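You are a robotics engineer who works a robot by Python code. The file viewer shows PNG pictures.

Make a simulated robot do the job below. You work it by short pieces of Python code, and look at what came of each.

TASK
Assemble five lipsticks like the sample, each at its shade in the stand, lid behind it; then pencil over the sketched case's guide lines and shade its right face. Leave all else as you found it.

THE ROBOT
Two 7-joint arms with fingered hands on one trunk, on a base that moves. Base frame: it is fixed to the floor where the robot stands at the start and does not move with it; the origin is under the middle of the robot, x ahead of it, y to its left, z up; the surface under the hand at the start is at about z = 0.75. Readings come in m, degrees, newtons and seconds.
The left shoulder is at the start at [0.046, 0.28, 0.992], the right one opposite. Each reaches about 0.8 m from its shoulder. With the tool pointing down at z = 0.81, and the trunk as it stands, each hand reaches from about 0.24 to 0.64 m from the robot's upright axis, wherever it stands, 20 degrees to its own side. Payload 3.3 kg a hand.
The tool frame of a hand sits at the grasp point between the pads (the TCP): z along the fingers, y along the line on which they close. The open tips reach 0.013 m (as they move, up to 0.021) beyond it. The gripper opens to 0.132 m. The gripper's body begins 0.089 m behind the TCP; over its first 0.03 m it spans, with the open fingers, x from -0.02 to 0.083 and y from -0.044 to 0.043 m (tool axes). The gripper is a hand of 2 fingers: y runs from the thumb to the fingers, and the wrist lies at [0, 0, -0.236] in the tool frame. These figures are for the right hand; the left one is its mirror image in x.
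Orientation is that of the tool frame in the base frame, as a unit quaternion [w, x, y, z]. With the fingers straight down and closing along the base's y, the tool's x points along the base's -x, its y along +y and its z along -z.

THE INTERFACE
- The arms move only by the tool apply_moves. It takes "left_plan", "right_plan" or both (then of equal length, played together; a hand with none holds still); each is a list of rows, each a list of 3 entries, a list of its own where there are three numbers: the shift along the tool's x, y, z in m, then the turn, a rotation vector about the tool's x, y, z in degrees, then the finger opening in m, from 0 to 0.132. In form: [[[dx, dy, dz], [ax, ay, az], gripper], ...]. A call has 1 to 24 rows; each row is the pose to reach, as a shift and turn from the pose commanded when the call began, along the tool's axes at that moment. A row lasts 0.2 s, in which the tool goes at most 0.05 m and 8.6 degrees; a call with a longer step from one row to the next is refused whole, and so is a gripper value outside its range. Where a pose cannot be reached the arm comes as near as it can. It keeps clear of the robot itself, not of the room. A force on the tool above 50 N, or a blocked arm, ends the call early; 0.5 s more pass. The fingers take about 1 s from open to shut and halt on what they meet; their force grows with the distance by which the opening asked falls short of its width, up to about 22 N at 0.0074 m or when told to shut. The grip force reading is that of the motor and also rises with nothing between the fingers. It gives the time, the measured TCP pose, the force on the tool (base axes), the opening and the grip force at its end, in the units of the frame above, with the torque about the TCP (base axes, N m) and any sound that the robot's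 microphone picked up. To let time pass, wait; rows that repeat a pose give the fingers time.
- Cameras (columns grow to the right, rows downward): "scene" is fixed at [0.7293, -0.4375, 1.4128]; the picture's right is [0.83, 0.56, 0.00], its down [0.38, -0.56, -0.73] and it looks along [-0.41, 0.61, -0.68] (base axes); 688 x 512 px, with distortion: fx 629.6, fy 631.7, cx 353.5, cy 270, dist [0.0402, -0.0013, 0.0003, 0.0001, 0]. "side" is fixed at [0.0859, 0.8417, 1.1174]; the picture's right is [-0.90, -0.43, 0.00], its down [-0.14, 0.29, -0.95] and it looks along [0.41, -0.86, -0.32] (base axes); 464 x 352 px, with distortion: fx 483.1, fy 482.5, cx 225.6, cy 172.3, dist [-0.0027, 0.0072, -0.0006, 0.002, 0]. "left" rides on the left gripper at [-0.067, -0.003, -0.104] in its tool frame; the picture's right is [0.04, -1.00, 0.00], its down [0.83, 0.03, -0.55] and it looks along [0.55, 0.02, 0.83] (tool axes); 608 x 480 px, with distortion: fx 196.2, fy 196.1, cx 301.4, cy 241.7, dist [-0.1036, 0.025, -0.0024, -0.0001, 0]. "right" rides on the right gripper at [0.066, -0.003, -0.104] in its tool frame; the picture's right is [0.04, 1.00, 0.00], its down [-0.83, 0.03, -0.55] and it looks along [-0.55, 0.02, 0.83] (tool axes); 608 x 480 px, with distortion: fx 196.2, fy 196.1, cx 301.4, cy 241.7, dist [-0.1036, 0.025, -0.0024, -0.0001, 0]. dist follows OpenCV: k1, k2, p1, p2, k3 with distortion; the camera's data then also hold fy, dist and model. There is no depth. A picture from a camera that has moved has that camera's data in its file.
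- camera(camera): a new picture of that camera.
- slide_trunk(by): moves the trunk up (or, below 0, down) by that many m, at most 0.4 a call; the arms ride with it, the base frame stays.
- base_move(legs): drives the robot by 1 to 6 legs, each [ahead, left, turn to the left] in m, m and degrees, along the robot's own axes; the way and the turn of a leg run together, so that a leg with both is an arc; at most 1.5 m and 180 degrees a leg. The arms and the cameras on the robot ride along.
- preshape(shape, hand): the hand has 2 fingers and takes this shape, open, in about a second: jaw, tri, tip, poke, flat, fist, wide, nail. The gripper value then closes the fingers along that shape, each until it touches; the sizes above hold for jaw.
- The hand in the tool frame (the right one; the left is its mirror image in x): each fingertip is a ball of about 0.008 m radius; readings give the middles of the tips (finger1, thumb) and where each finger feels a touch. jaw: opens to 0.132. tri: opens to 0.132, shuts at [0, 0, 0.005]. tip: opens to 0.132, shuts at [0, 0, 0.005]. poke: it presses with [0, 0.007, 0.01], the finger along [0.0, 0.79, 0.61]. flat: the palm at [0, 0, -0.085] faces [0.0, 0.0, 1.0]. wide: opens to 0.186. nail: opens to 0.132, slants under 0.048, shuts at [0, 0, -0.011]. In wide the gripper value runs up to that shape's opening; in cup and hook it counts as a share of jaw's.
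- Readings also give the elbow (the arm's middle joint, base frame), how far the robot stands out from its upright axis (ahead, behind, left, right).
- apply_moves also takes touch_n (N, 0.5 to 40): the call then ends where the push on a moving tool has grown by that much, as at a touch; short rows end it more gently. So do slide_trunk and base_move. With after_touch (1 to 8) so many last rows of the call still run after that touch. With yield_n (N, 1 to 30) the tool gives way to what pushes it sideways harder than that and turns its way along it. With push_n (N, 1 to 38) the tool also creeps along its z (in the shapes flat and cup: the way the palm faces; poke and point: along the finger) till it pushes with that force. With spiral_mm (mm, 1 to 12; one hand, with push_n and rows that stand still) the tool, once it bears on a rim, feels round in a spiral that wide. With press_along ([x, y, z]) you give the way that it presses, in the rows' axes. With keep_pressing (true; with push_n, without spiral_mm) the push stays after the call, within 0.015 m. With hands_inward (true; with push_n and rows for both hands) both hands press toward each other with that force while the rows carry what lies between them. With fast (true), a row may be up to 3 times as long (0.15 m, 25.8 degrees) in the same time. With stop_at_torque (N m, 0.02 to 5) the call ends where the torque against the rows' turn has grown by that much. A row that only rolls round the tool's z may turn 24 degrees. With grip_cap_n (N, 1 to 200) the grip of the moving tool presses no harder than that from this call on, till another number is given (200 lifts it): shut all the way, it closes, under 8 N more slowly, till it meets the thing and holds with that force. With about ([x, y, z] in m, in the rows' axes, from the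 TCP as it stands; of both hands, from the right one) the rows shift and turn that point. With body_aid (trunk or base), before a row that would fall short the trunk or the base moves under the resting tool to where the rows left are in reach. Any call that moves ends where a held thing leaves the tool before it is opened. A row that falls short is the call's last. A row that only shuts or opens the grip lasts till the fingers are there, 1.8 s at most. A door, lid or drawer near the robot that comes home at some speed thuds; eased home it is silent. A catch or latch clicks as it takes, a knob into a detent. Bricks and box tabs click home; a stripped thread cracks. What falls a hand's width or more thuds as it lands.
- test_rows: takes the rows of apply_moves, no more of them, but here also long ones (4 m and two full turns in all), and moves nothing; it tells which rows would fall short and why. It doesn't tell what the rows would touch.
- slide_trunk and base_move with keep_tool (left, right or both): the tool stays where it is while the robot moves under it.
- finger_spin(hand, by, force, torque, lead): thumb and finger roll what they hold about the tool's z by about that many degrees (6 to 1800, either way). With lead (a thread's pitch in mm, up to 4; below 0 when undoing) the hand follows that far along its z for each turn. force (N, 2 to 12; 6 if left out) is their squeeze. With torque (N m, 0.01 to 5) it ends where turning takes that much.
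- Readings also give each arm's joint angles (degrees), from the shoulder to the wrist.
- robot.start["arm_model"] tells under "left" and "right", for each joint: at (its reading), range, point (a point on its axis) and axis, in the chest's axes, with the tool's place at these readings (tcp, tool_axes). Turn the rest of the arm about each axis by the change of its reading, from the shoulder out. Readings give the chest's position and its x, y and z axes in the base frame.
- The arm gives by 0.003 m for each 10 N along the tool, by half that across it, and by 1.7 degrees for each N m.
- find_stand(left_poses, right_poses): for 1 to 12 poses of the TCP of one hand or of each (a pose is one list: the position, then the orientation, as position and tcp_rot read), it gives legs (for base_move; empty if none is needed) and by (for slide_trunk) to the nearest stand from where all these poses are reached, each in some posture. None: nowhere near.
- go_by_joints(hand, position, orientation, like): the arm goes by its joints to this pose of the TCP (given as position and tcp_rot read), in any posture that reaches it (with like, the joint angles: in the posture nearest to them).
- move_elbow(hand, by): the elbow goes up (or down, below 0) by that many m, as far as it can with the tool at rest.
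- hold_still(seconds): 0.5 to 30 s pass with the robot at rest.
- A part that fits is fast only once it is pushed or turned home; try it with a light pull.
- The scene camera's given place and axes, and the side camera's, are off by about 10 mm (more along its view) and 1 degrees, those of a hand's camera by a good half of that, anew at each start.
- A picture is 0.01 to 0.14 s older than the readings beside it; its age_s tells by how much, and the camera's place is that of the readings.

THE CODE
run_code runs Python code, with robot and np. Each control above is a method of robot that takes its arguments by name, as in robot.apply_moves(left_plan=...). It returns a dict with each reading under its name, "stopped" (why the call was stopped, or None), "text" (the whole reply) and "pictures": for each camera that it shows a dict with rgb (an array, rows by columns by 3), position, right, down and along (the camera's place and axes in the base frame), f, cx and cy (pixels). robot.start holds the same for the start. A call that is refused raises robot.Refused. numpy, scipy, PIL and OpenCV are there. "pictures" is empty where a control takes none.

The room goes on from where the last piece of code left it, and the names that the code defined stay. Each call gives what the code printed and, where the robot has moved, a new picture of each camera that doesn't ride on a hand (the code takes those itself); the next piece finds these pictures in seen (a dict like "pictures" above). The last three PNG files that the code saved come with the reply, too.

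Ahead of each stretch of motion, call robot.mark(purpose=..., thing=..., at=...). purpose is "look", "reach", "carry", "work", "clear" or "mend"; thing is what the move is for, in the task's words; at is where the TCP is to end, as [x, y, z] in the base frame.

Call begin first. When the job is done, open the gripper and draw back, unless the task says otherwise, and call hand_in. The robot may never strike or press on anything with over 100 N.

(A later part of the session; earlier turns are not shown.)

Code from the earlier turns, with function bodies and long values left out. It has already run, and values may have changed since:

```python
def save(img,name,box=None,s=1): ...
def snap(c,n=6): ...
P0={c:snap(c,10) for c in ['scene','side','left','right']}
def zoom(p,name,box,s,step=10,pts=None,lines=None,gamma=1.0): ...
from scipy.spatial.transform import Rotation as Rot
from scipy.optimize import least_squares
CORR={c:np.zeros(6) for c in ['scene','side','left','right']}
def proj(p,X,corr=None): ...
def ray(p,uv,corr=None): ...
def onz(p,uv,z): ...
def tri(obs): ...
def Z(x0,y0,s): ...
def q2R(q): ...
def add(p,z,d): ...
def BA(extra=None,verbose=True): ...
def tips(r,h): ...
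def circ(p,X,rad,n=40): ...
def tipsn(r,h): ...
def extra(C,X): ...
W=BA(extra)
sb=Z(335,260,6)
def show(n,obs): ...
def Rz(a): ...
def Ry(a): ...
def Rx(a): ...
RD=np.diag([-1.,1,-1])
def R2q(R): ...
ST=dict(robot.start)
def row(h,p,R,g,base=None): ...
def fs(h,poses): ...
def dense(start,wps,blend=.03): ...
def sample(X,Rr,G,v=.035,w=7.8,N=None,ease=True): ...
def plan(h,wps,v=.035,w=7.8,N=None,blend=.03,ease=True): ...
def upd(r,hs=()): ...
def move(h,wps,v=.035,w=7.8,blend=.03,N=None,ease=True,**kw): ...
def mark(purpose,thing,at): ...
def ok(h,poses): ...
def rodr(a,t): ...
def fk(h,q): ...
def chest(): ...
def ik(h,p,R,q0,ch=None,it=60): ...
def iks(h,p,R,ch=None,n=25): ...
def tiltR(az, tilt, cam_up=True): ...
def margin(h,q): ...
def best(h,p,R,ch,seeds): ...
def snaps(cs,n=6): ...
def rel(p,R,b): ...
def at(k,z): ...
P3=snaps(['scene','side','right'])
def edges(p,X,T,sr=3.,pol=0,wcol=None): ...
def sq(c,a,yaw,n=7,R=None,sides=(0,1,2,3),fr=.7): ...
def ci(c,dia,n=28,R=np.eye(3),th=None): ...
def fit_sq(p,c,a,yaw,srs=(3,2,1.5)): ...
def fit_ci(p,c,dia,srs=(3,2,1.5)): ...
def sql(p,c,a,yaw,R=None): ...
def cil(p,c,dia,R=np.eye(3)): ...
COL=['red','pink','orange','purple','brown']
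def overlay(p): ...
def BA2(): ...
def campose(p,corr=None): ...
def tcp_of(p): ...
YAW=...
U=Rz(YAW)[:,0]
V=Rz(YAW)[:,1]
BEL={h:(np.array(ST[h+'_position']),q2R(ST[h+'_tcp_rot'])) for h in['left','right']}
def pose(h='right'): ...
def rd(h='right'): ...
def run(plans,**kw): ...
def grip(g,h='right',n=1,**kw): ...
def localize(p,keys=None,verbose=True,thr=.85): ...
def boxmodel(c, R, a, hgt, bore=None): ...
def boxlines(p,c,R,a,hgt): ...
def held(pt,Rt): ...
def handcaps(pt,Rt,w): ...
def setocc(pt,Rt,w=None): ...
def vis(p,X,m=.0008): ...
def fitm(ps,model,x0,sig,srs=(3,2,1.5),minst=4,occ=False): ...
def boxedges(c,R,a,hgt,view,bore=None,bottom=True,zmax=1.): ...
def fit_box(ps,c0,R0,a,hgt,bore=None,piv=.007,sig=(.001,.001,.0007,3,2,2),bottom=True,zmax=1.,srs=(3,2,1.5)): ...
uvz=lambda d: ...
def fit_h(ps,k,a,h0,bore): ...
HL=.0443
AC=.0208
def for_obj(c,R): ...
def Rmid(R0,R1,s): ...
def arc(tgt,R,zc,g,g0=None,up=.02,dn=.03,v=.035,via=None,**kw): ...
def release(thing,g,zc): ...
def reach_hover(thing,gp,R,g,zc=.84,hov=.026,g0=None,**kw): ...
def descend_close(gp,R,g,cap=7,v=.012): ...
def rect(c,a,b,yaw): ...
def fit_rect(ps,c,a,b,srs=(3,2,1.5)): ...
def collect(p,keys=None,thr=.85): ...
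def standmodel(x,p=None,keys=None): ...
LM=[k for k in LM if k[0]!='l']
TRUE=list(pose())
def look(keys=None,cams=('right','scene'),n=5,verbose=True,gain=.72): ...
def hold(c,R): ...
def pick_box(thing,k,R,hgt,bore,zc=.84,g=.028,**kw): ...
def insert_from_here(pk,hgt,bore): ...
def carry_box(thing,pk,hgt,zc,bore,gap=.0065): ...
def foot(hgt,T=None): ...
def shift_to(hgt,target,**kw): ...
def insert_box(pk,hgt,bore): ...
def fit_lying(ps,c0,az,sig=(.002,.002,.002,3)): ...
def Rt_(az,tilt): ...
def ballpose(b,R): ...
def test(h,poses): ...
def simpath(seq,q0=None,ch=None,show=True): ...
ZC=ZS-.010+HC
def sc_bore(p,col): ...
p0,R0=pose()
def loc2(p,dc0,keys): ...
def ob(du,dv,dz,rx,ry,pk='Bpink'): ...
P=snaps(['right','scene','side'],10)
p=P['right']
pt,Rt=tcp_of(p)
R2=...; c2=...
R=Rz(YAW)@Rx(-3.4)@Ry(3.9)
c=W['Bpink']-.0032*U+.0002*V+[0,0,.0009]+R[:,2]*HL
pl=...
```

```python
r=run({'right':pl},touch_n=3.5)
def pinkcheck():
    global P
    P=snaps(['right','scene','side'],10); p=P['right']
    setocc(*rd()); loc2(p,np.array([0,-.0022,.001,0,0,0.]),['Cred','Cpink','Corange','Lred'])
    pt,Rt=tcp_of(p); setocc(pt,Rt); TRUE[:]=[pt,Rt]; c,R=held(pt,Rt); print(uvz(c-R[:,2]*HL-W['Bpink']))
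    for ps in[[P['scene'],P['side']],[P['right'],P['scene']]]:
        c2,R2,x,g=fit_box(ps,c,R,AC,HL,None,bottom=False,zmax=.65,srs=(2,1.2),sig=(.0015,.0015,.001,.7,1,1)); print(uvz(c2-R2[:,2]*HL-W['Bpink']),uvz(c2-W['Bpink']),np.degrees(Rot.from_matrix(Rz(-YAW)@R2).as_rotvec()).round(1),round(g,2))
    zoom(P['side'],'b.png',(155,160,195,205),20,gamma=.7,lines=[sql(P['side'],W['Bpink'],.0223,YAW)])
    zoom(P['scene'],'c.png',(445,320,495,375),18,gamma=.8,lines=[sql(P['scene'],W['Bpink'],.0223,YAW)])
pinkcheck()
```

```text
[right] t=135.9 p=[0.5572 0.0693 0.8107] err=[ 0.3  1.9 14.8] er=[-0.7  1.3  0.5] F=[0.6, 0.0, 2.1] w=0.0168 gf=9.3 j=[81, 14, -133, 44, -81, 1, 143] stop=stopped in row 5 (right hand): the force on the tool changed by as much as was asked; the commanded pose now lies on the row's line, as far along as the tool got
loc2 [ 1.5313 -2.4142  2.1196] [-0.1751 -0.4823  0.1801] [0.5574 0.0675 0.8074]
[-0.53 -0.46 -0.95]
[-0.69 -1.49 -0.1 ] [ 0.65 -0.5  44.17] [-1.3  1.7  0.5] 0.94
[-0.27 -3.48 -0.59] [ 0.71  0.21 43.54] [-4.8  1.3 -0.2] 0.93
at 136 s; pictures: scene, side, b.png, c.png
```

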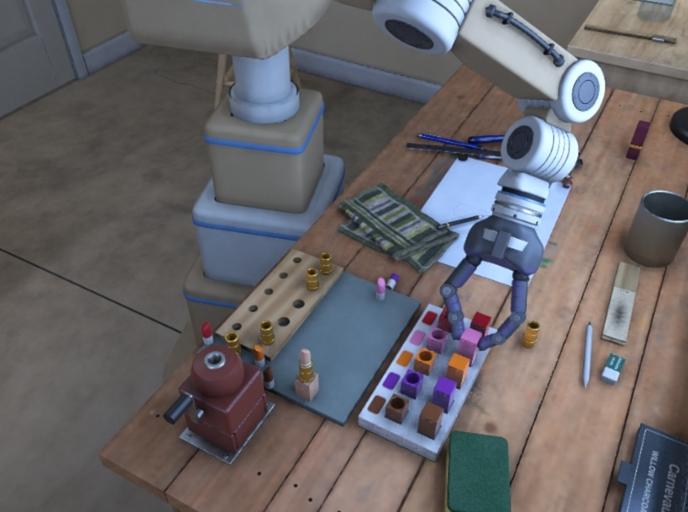

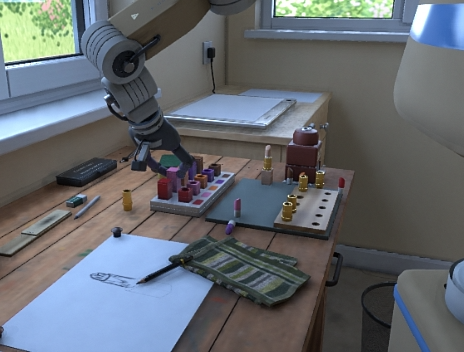

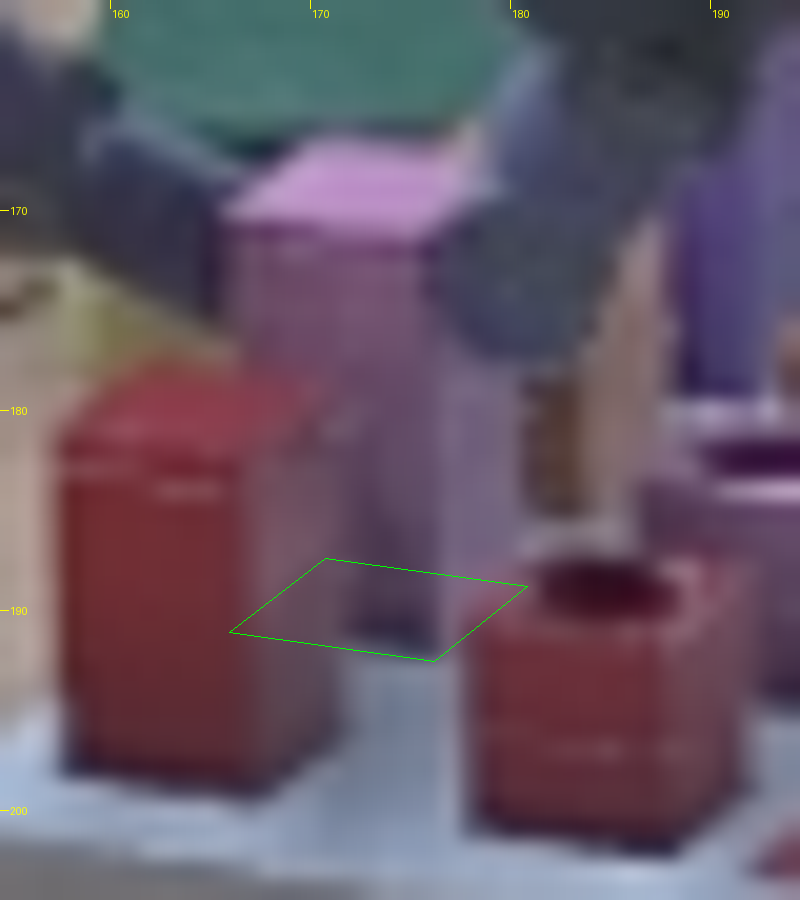

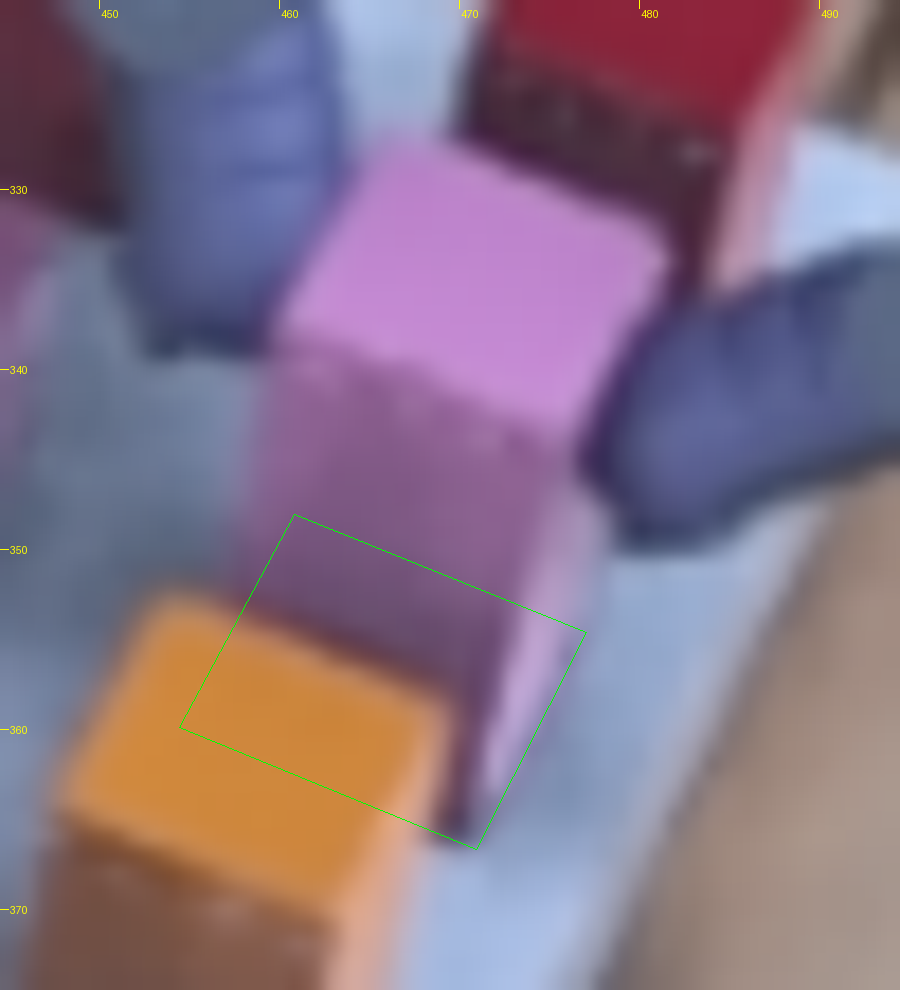

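```python
p0,R0=pose()
pl=[(p0+V*a+U*b+[0,0,z],R0,0) for a,b,z in[(.001,0,.0013),(.0027,.0002,.001),(.0031,.0002,-.001),(.0027,0,-.0035),(.002,-.0003,-.006),(.0015,-.0005,-.0085),(.001,-.0005,-.011),(.001,-.0005,-.013)]]
print(test('right',[q[:2] for q in pl]))
mark('mend','pink lid',pl[-2][0])
r=run({'right':pl},touch_n=3.5)
pinkcheck()
```

```text
every row is in reach
[right] t=137.3 p=[0.5578 0.0716 0.8103] err=[ 1.2  1.4 12.6] er=[0. 0. 0.] F=[-0.2, 0.9, 0.2] w=0.0168 gf=9.1 j=[81, 13, -133, 43, -81, 2, 142] stop=stopped in row 4 (right hand): the force on the tool changed by as much as was asked; the commanded pose now lies on the row's line, as far along as the tool got
loc2 [-0.7016 -1.5364 -1.3956] [-0.0853 -0.0567  0.5696] [0.5582 0.073  0.8093]
[1.26 4.89 0.97]
[0.5  2.92 0.42] [ 1.21  2.88 44.71] [0.1 0.9 0.2] 0.97
[1.38 3.11 0.09] [ 2.1   3.27 44.38] [-0.2  0.9  0.3] 0.96
at 137 s; pictures: scene, side, b.png, c.png
```

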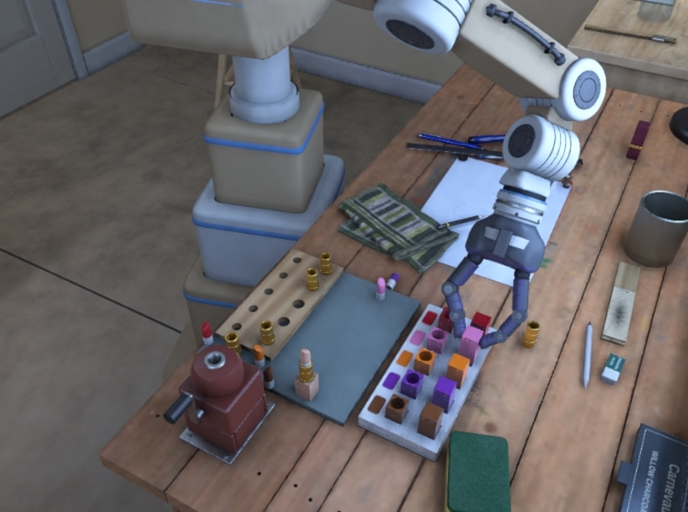

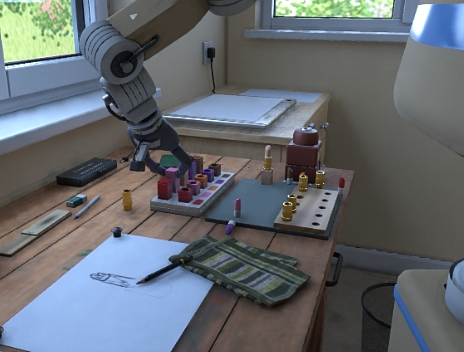

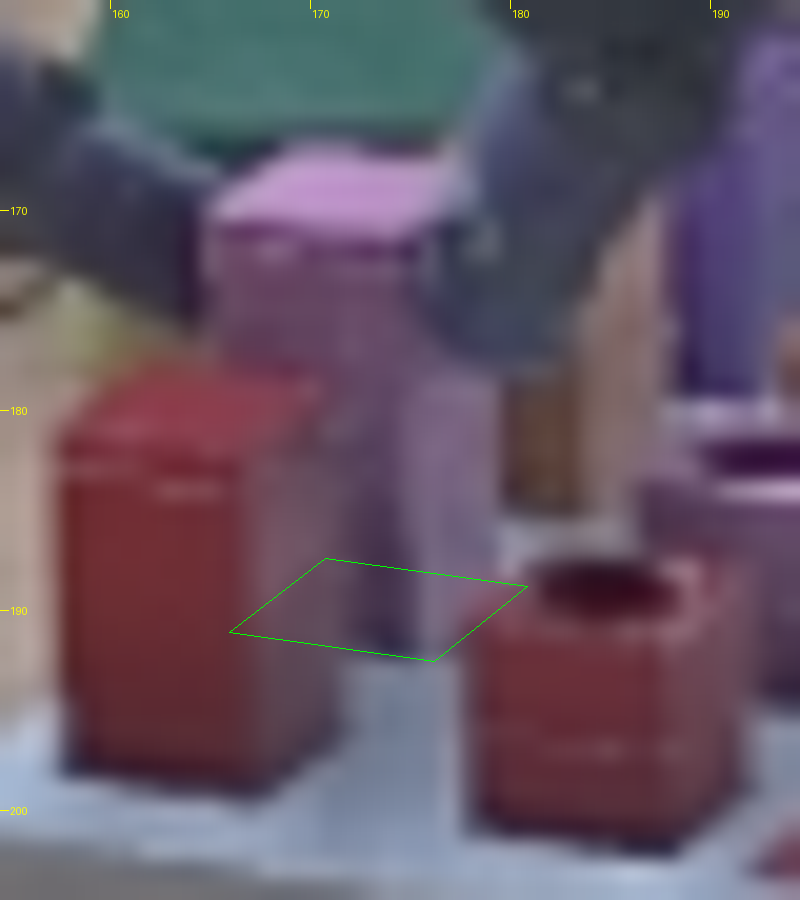

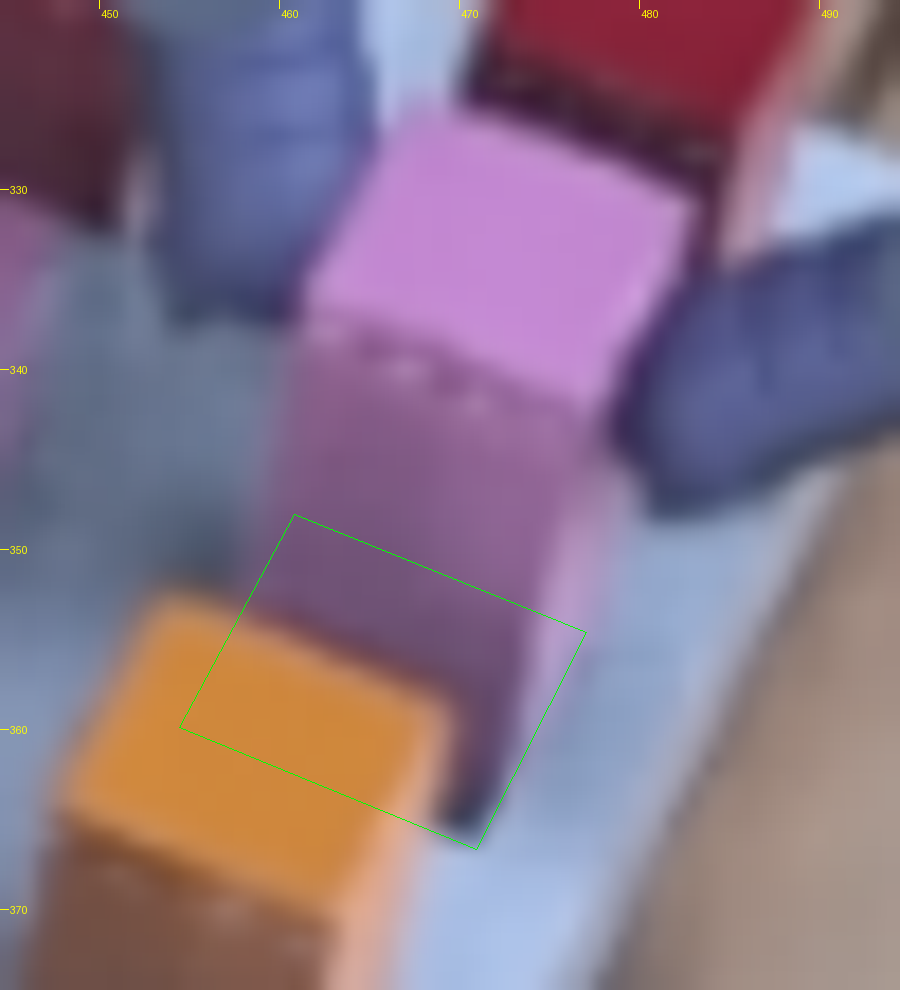

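```python
BEL['right']=rd(); p0,R0=pose()
def down_axis(R0): return [float(a) for a in R0.T@np.array([0,0,-1.])]
n=16; pl=[(p0-V*.0038*min(1,(i+1)/14)+U*(-.0008*min(1,(i+1)/4)+.0005*np.sin(i*np.pi/2.5)*(i<14)),R0,0) for i in range(n)]
mark('mend','pink lid',p0-V*.003-[0,0,.01])
r=run({'right':pl},push_n=2,press_along=down_axis(R0),grip_cap_n=14)
print(r['text'].split('chest axes')[-1])
pinkcheck()
```

```text
[right] t=140.7 p=[0.5577 0.0693 0.8096] err=[ 0.3  1.6 -0.7] er=[0. 0. 0.] F=[-0.7, 1.2, 3.6] w=0.017 gf=13.9 j=[81, 14, -132, 44, -81, 1, 142] stop=None
: [[0.9182, 0.3956, -0.0206], [-0.3957, 0.9184, 0.0002], [0.019, 0.0079, 0.9998]]
loc2 [ 1.0431 -3.2108  1.7199] [-0.1798 -0.4162  0.2417] [0.5572 0.0673 0.8071]
[-0.7  -0.68 -1.26]
[-0.66 -0.74 -0.45] [ 0.63 -1.27 43.83] [0.7 1.7 0.8] 0.99
[-0.38  1.89 -1.37] [ 0.22 -0.33 42.87] [ 2.9  0.8 -0.3] 1.0
at 141 s; pictures: scene, side, b.png, c.png
```

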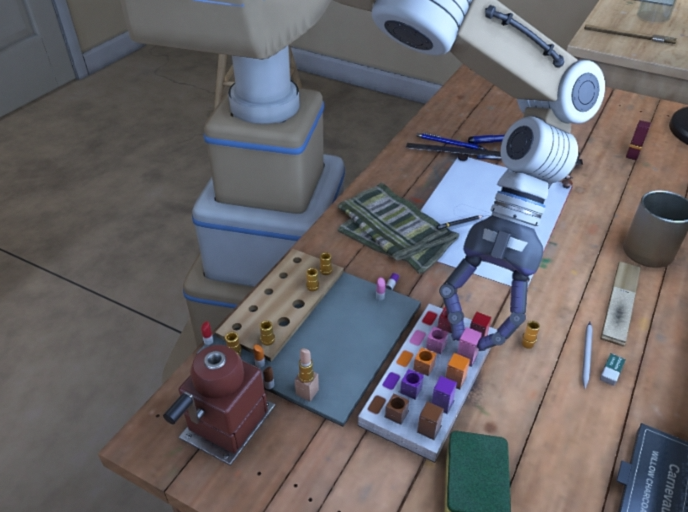

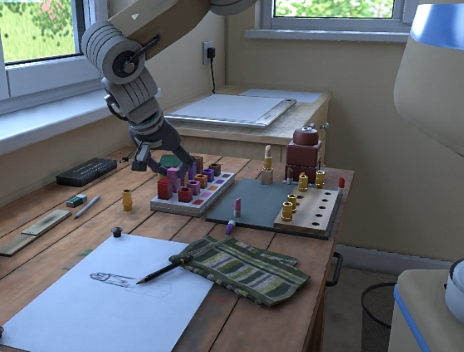

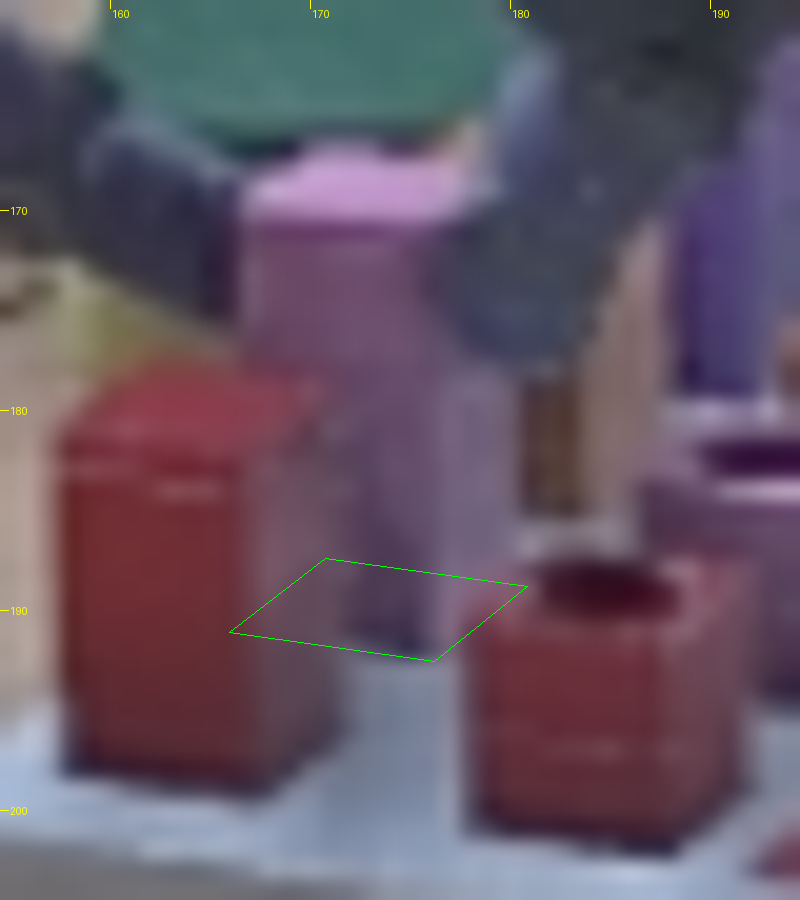

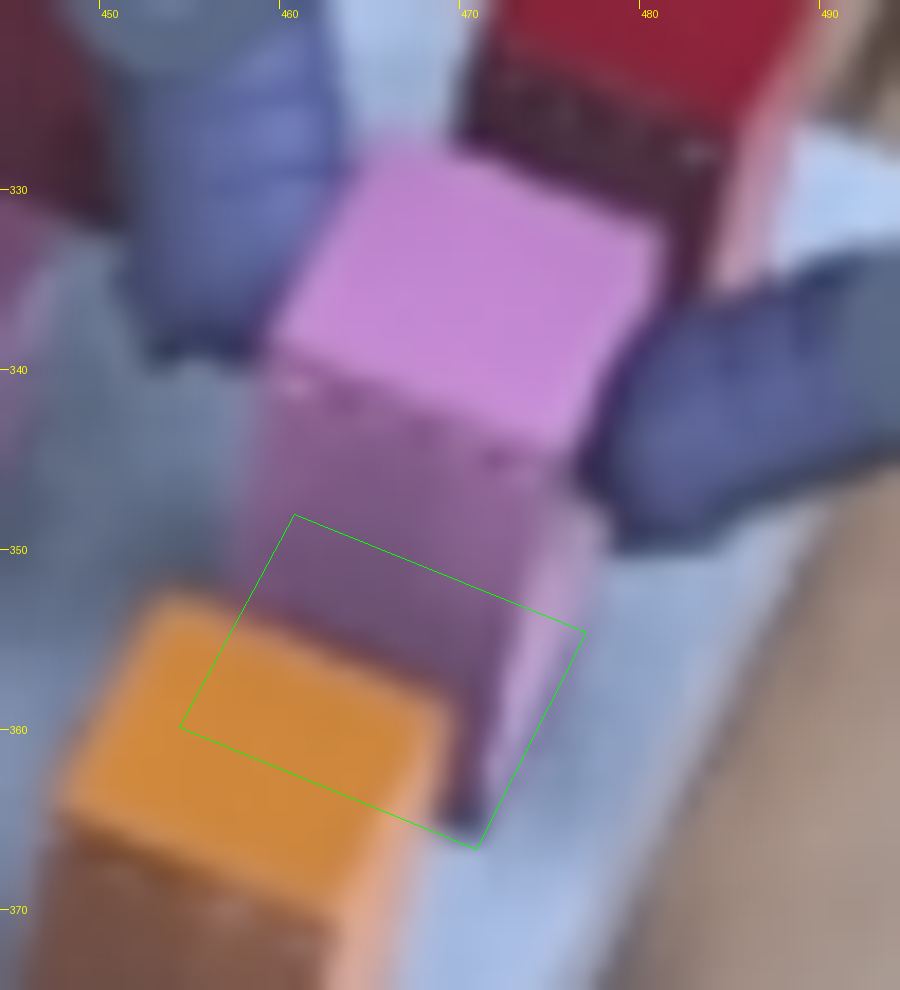

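```python
BEL['right']=rd(); p0,R0=pose()
pl=[(p0-V*a+U*b,R0,0) for a,b in[(.0006,0),(.0012,.0002),(.0018,.0004),(.0024,.0002),(.003,0),(.003,-.0003),(.003,0),(.0027,.0003),(.0024,0),(.002,0)]]
r=run({'right':pl},push_n=1.5,press_along=down_axis(R0))
pinkcheck()
```

```text
[right] t=143.1 p=[0.5576 0.0672 0.8067] err=[-0.3 -0.1 -2.9] er=[ 0.1  0.1 -0. ] F=[-0.3, 0.5, 0.0] w=0.0166 gf=13.7 j=[80, 14, -132, 44, -80, 1, 142] stop=None
loc2 [ 0.3173 -2.375   1.2843] [-0.0367 -0.5611  0.2743] [0.5577 0.0658 0.8041]
[-0.35 -2.18 -4.25]
[-0.41 -1.41 -3.51] [ 0.82 -3.01 40.74] [2.1 1.6 0.6] 0.94
[-0.27 -0.09 -4.59] [ 0.62 -2.06 39.66] [2.6 1.1 0.2] 0.83
at 143 s; pictures: scene, side, b.png, c.png
```

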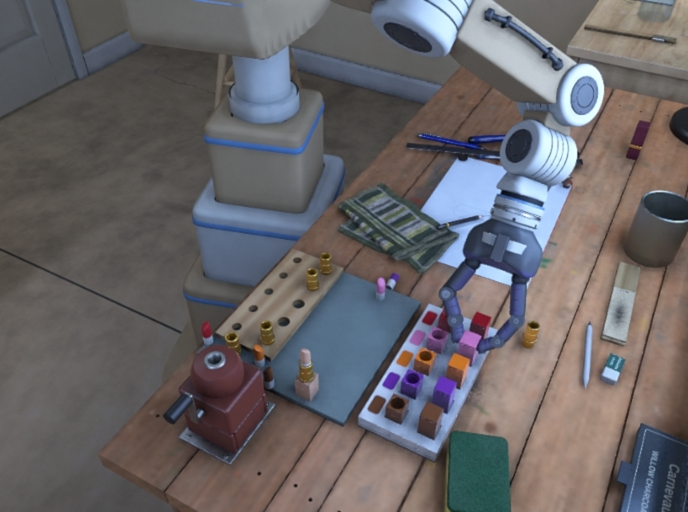

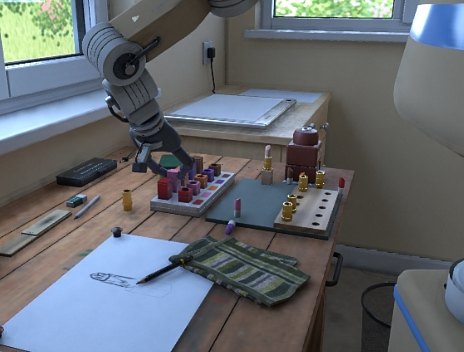

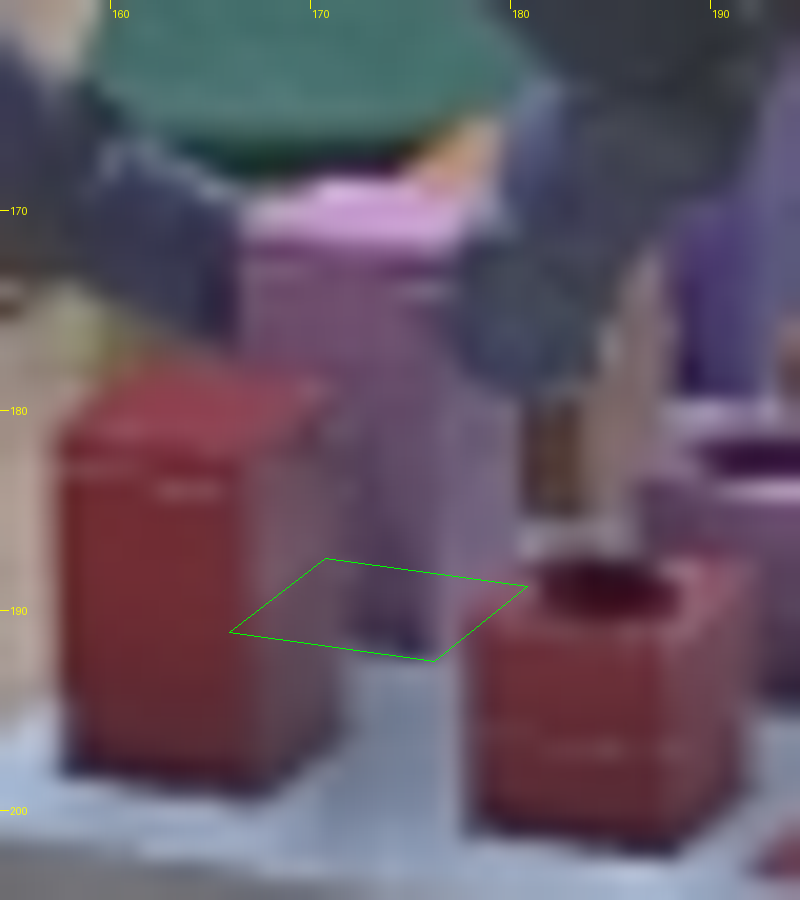

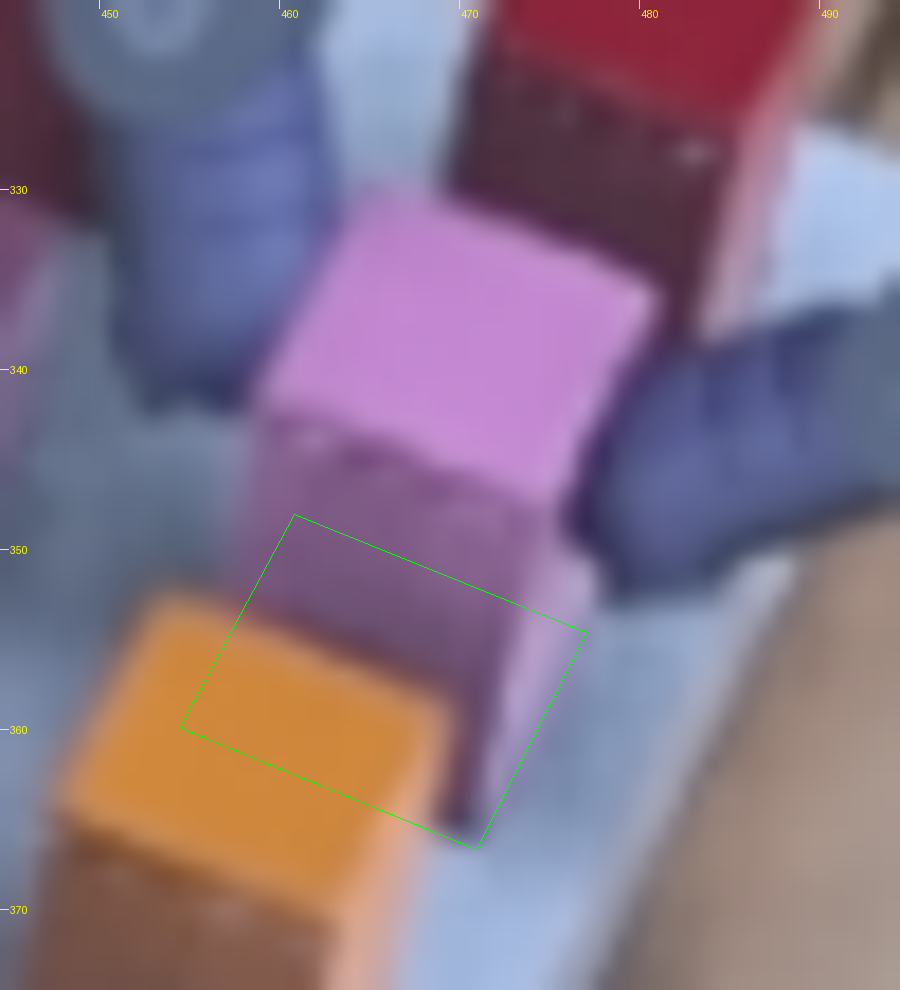

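```python
BEL['right']=rd(); p0,R0=pose()
mark('carry','pink lid',p0-[0,0,.006])
r=run({'right':[(p0+V*.001*min(1,s/.005)-[0,0,s],R0,0) for s in(.0025,.005,.0075,.01)]},touch_n=3.5)
pinkcheck()
zoom(P3['right'],'a.png',(355,0,440,70),12,gamma=.9)
zoom(P0['scene'],'b.png',(515,315,550,355),24,gamma=.9)
```

```text
[right] t=144.5 p=[0.5577 0.0677 0.8009] err=[ 0.2 -0.5  4.2] er=[0. 0. 0.] F=[-0.3, 1.6, 0.5] w=0.0171 gf=14.1 j=[79, 13, -133, 42, -80, 1, 142] stop=stopped in row 4 (right hand): the force on the tool changed by as much as was asked; the commanded pose now lies on the row's line, as far along as the tool got
loc2 [ 0.2788 -2.1016 -0.0688] [-0.1538 -0.0702  0.5123] [0.5579 0.0677 0.7993]
[ 0.29 -0.3  -9.01]
[-0.44 -1.53 -9.31] [ 0.62 -1.87 34.98] [0.4 1.4 0.6] 0.98
[ 0.14 -0.15 -9.77] [ 0.32 -1.4  34.51] [ 1.6  0.2 -0.2] 0.91
at 144 s; pictures: scene, side, c.png, a.png, b.png
```

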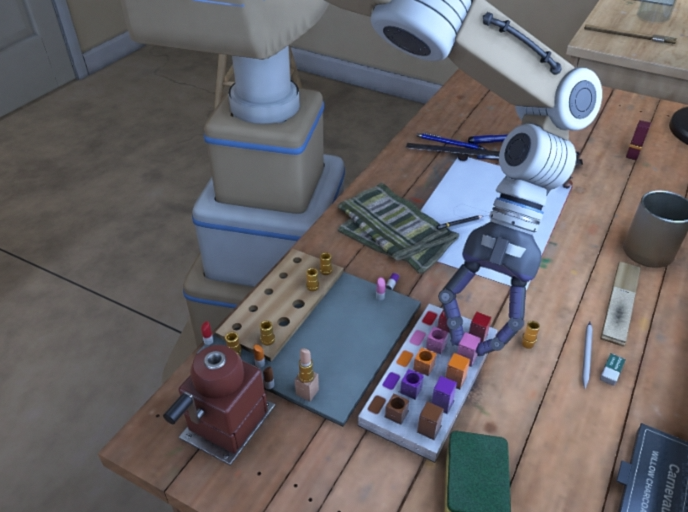

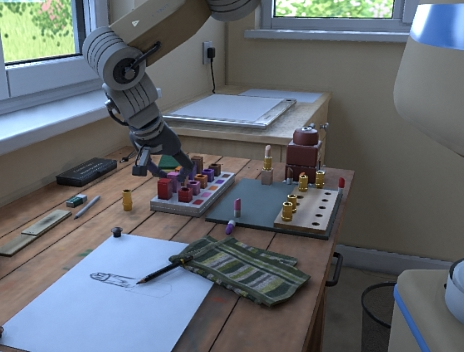

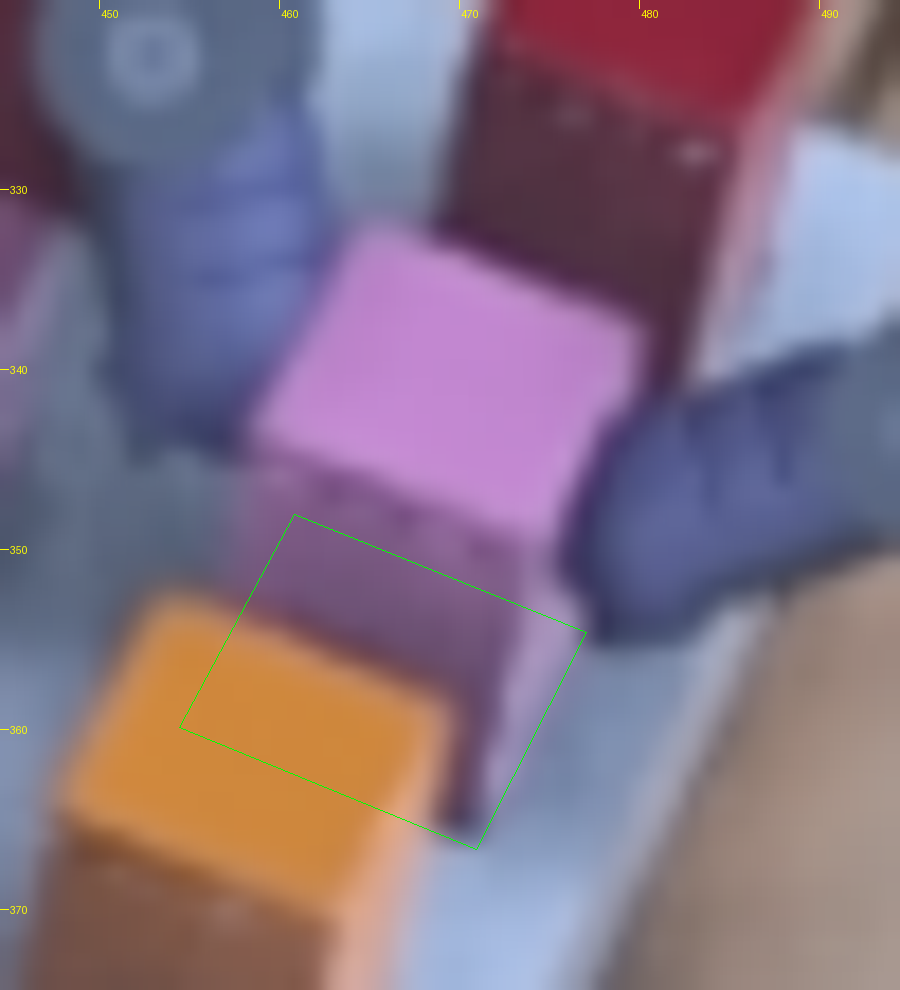

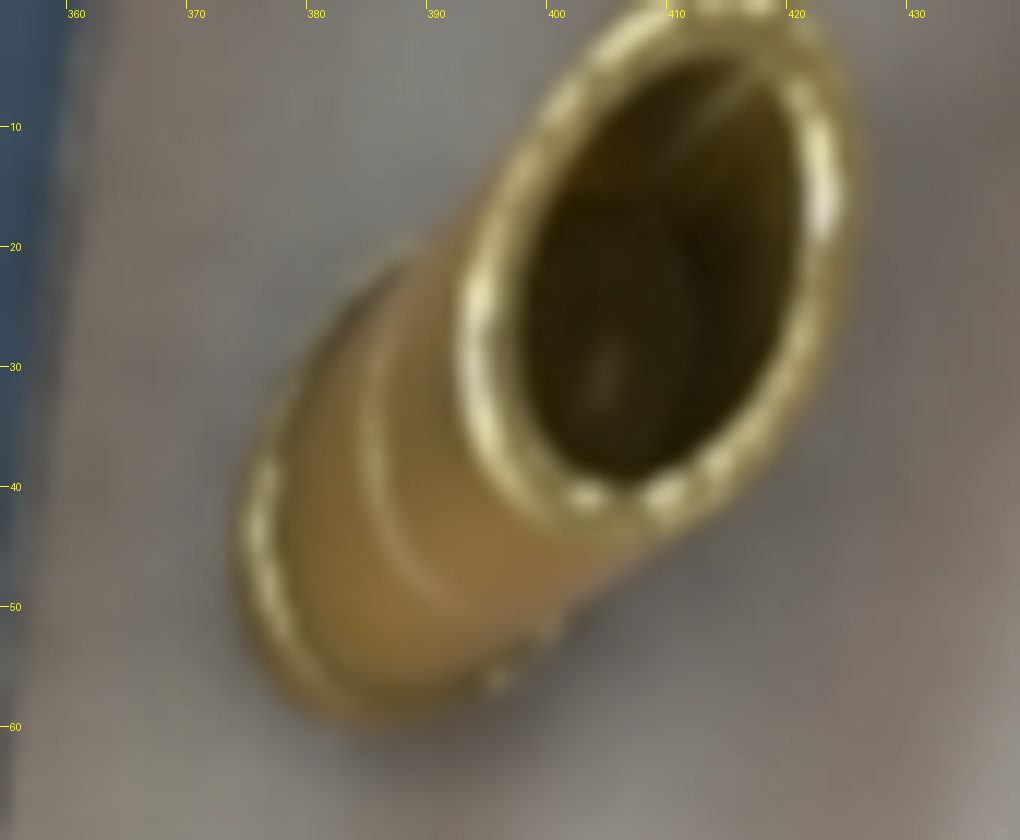

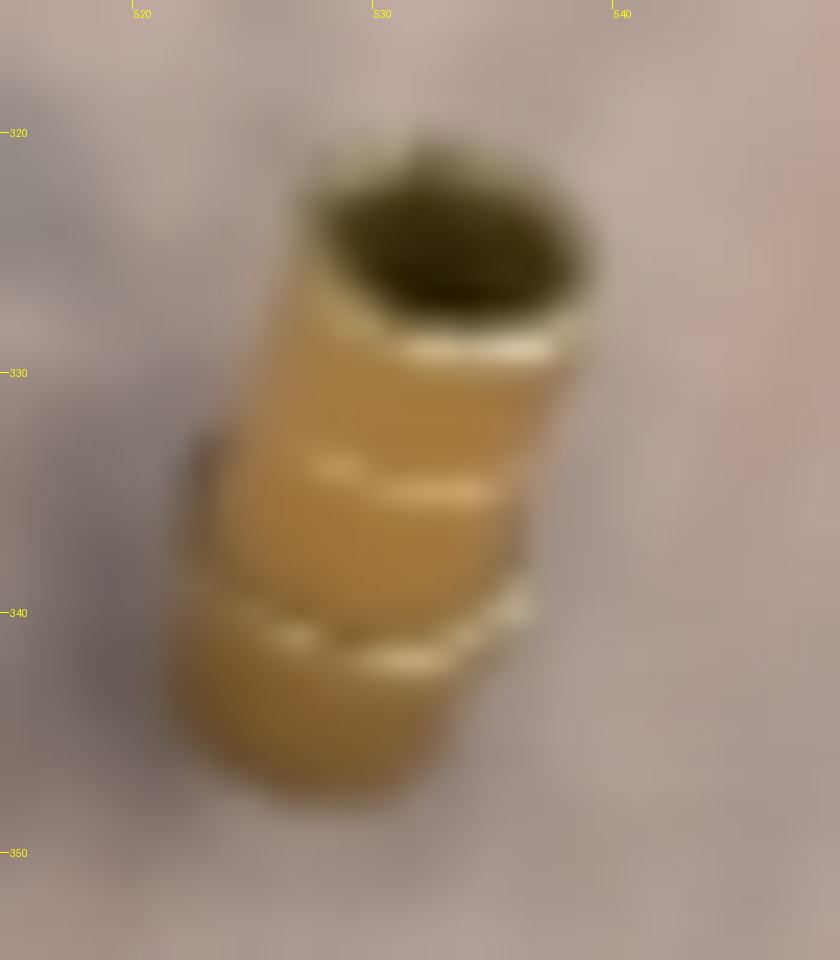

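```python
RM=Rz(YAW-90)@RD
c,a,g=fit_ci(P['scene'],onz(P['scene'],sb(1192,389),.7875),.012,(2,1.5)); print(c,a,g); W['sF']=c
for k in['s0','s1','s4','sT']:
    c,a,g=fit_ci(P['scene'],W[k],.012,(2,1.5)); print(k,c-W[k],a,g)
gp=at('sF',.7875-.003)
p0,R0=pose()
wps=[(p0+[0,0,.035]+V*.012,R0,.028,.02),(gp+[0,0,.05],Rmid(R0,RM,.9),.026,.02),(gp+[0,0,.025],RM,.025)]
pl=plan('right',wps); print(test('right',[q[:2] for q in pl]+[(gp,RM),(gp+[0,0,.06],RM),(at('Cred',.85),RM),(at('Cred',.81),RM)]))
release('pink lid',.028,.835)
mark('reach','gold sleeve',gp)
move('right',wps)
LM=[k for k in LM if k[0] not in'FB']+['Cpink','Corange','Cpurple','Cbrown']
P=look(cams=('right','scene','side'),n=8)
c,a,g=fit_ci(P['right'],W['sF'],.012,(4,2,1.5)); print(c,a,g)
zoom(P['right'],'a.png',(250,170,350,260),10,gamma=.9,lines=[cil(P['right'],c,a),cil(P['right'],c,.016),cil(P['right'],c-[0,0,.038],.015),cil(P['right'],c-[0,0,.0245],.018)])
save(P['right']['rgb'],'r.png',None,2)
```

```text
[0.6094 0.1499 0.7875] 0.012537908534327067 0.8214285714285714
s0 [ 0.0005 -0.0005  0.    ] 0.011121761118663448 1.0
s1 [ 0.0002 -0.001   0.    ] 0.011238312019144962 1.0
s4 [-0.0002 -0.0004  0.    ] 0.011860109737574806 0.9285714285714286
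sT [-0.0004  0.0003  0.    ] 0.011851825379087893 1.0
every row is in reach
[right] t=146.2 p=[0.5594 0.0683 0.801 ] err=[1.7 0.6 0.1] er=[ 0.  -0.1 -0.2] F=[-0.4, -0.6, -0.1] w=0.0281 gf=0.0 j=[79, 13, -133, 40, -80, 2, 141] stop=None
[right] t=148.9 p=[0.6109 0.1514 0.8083] err=[ 1.5  1.5 -1.2] er=[ 0.2 -0.1 -0.2] F=[1.3, -0.7, -0.3] w=0.0269 gf=0.2 j=[83, 24, -119, 33, -64, 22, 123] stop=None
loc 4 rms 0.05 dc [-0.4 -0.1 -0.5] [ 0.12 -0.04  0.02] tcp [0.6119 0.1503 0.8078] vs belief [ 2.5  0.3 -1.7] [ 0.38 -0.01 -0.09]
[0.6095 0.1488 0.7875] 0.012181574587497673 1.0
at 149 s; pictures: scene, side, a.png, r.png
```

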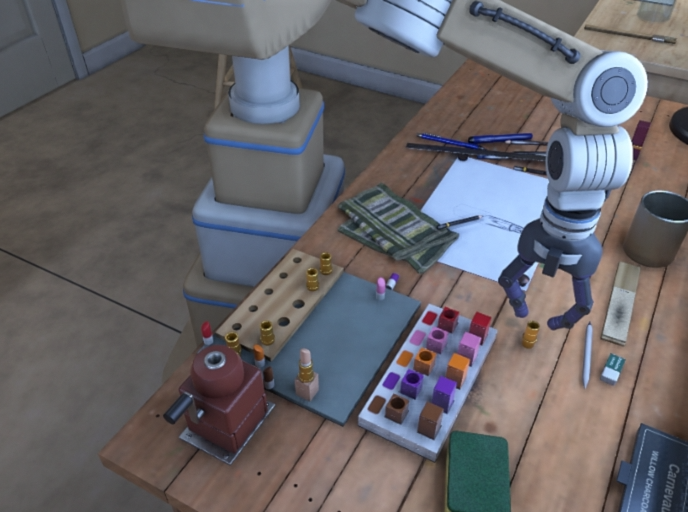

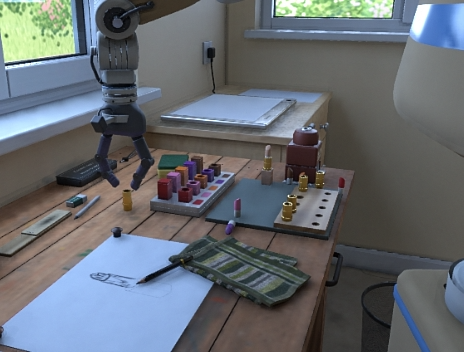

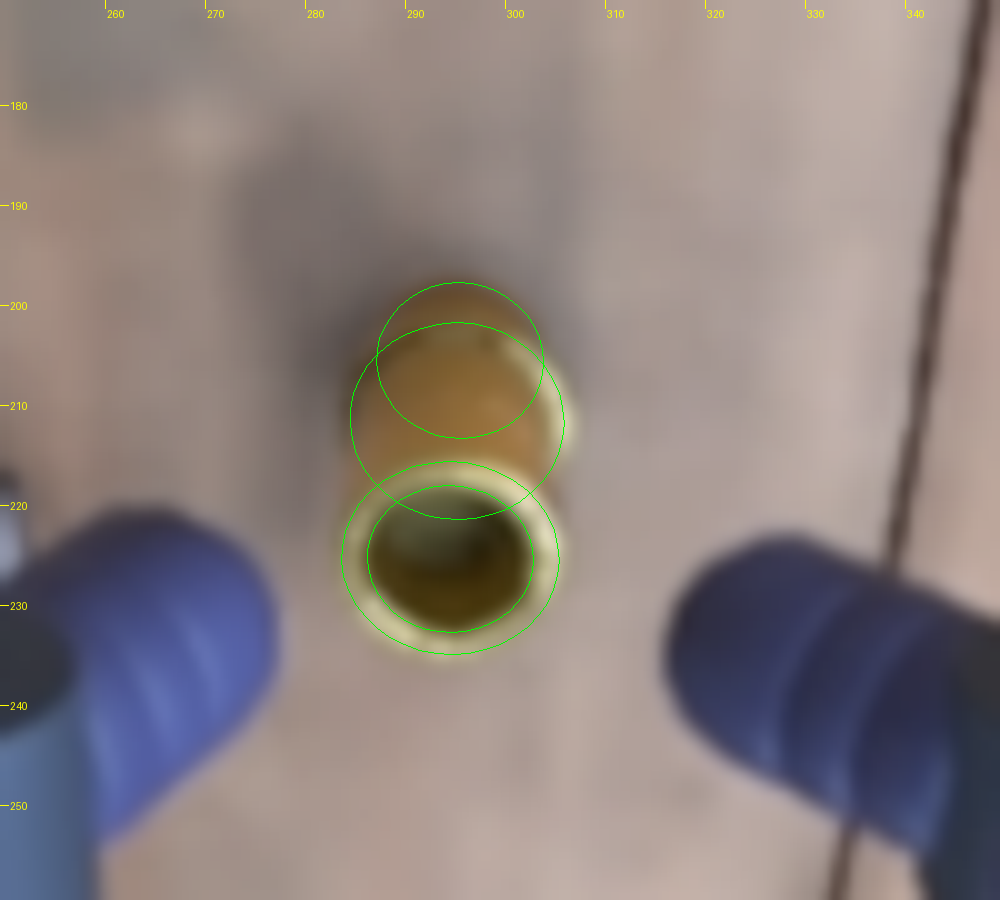

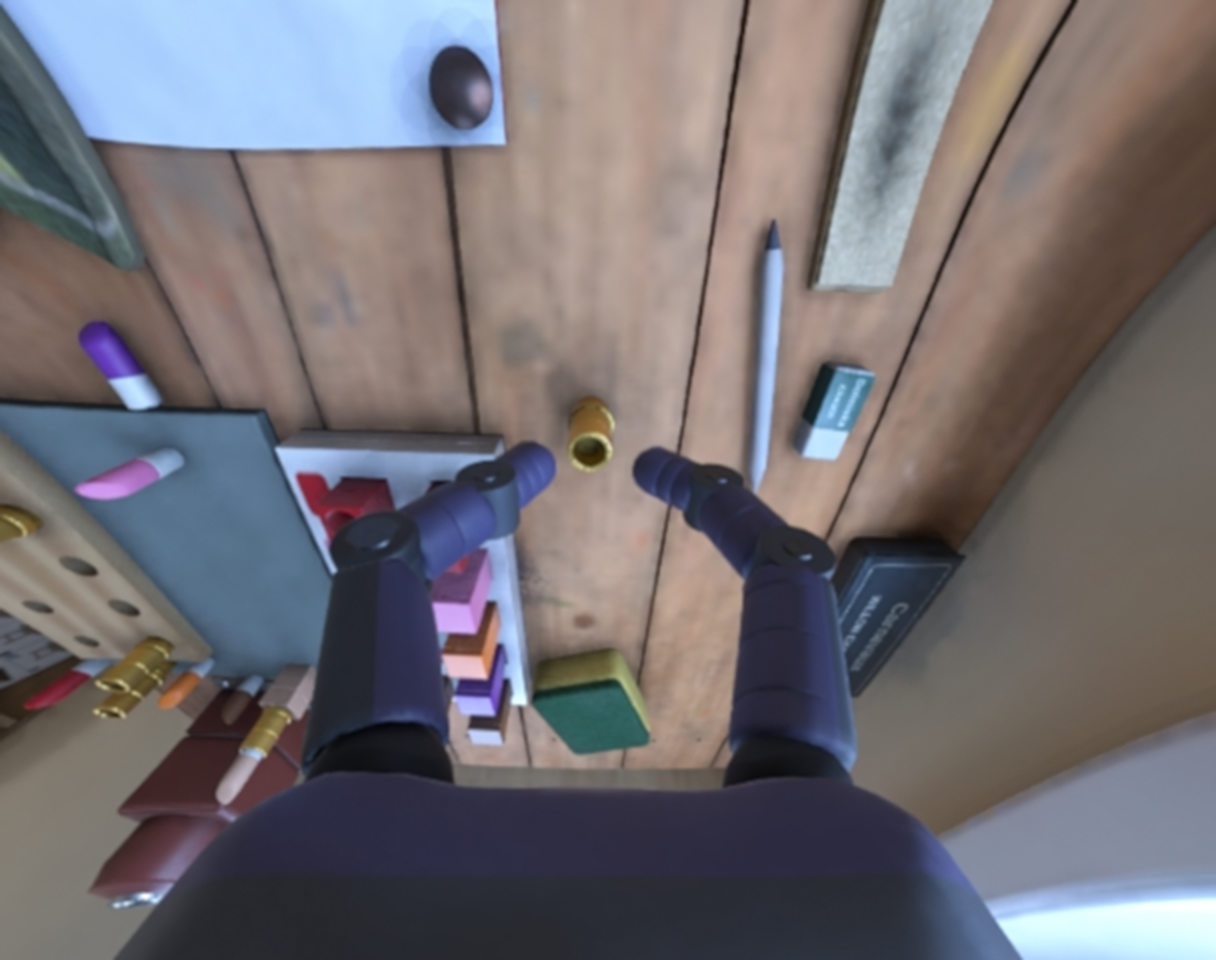

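```python
W['sF']=c
HS=.038
def sleeve_model(c,R,cam_t,top=True,low=True):
    X=[];T=[]
    d=cam_t-c; d=R.T@d; a0=np.arctan2(d[1],d[0])
    if top:
        A,B=ci(c,.012,R=R); X+=list(A);T+=list(B)
    if low:
        A,B=ci(c-R[:,2]*HS,.015,R=R,th=a0+np.linspace(-1.1,1.1,16)); X+=list(A);T+=list(B)
        for s in(-1,1):
            A,B=ci(c-R[:,2]*.0245,.0185,R=R,th=a0+s*np.linspace(1.0,1.6,6)); X+=list(A);T+=list(B)
    return np.array(X),np.array(T)
def sleeve_lines(p,c,R): return [cil(p,c,.012,R),cil(p,c,.016,R),cil(p,c-R[:,2]*HS,.015,R),cil(p,c-R[:,2]*.0245,.0185,R)]
gp=at('sF',.7875-.003)
move('right',[(gp,RM,.024)],v=.012)
P=look(n=6,gain=1.)
c,a,g=fit_ci(P['right'],W['sF'],.012,(4,2,1.5)); print(c,a,g,'in tool',TRUE[1].T@(c-TRUE[0])*1000)
zoom(P['right'],'a.png',(250,180,350,270),10,gamma=.9,lines=sleeve_lines(P['right'],c,np.eye(3)))
```

```text
[right] t=150.0 p=[0.6095 0.1498 0.7865] err=[0. 1. 2.] er=[ 0.2  0.  -0.2] F=[0.1, -0.8, 0.6] w=0.0231 gf=0.0 j=[80, 22, -123, 29, -60, 26, 124] stop=None
loc 2 rms 0.01 dc [ 0.1 -0.   0.1] [0.01 0.03 0.01] tcp [0.6092 0.1492 0.7854] vs belief [-0.3  0.4  0.9] [ 0.17 -0.05 -0.07]
[0.6088 0.1489 0.7875] 0.012198561311335673 1.0 in tool [-0.2129 -0.4641 -2.1213]
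at 150 s; pictures: scene, side, a.png
```

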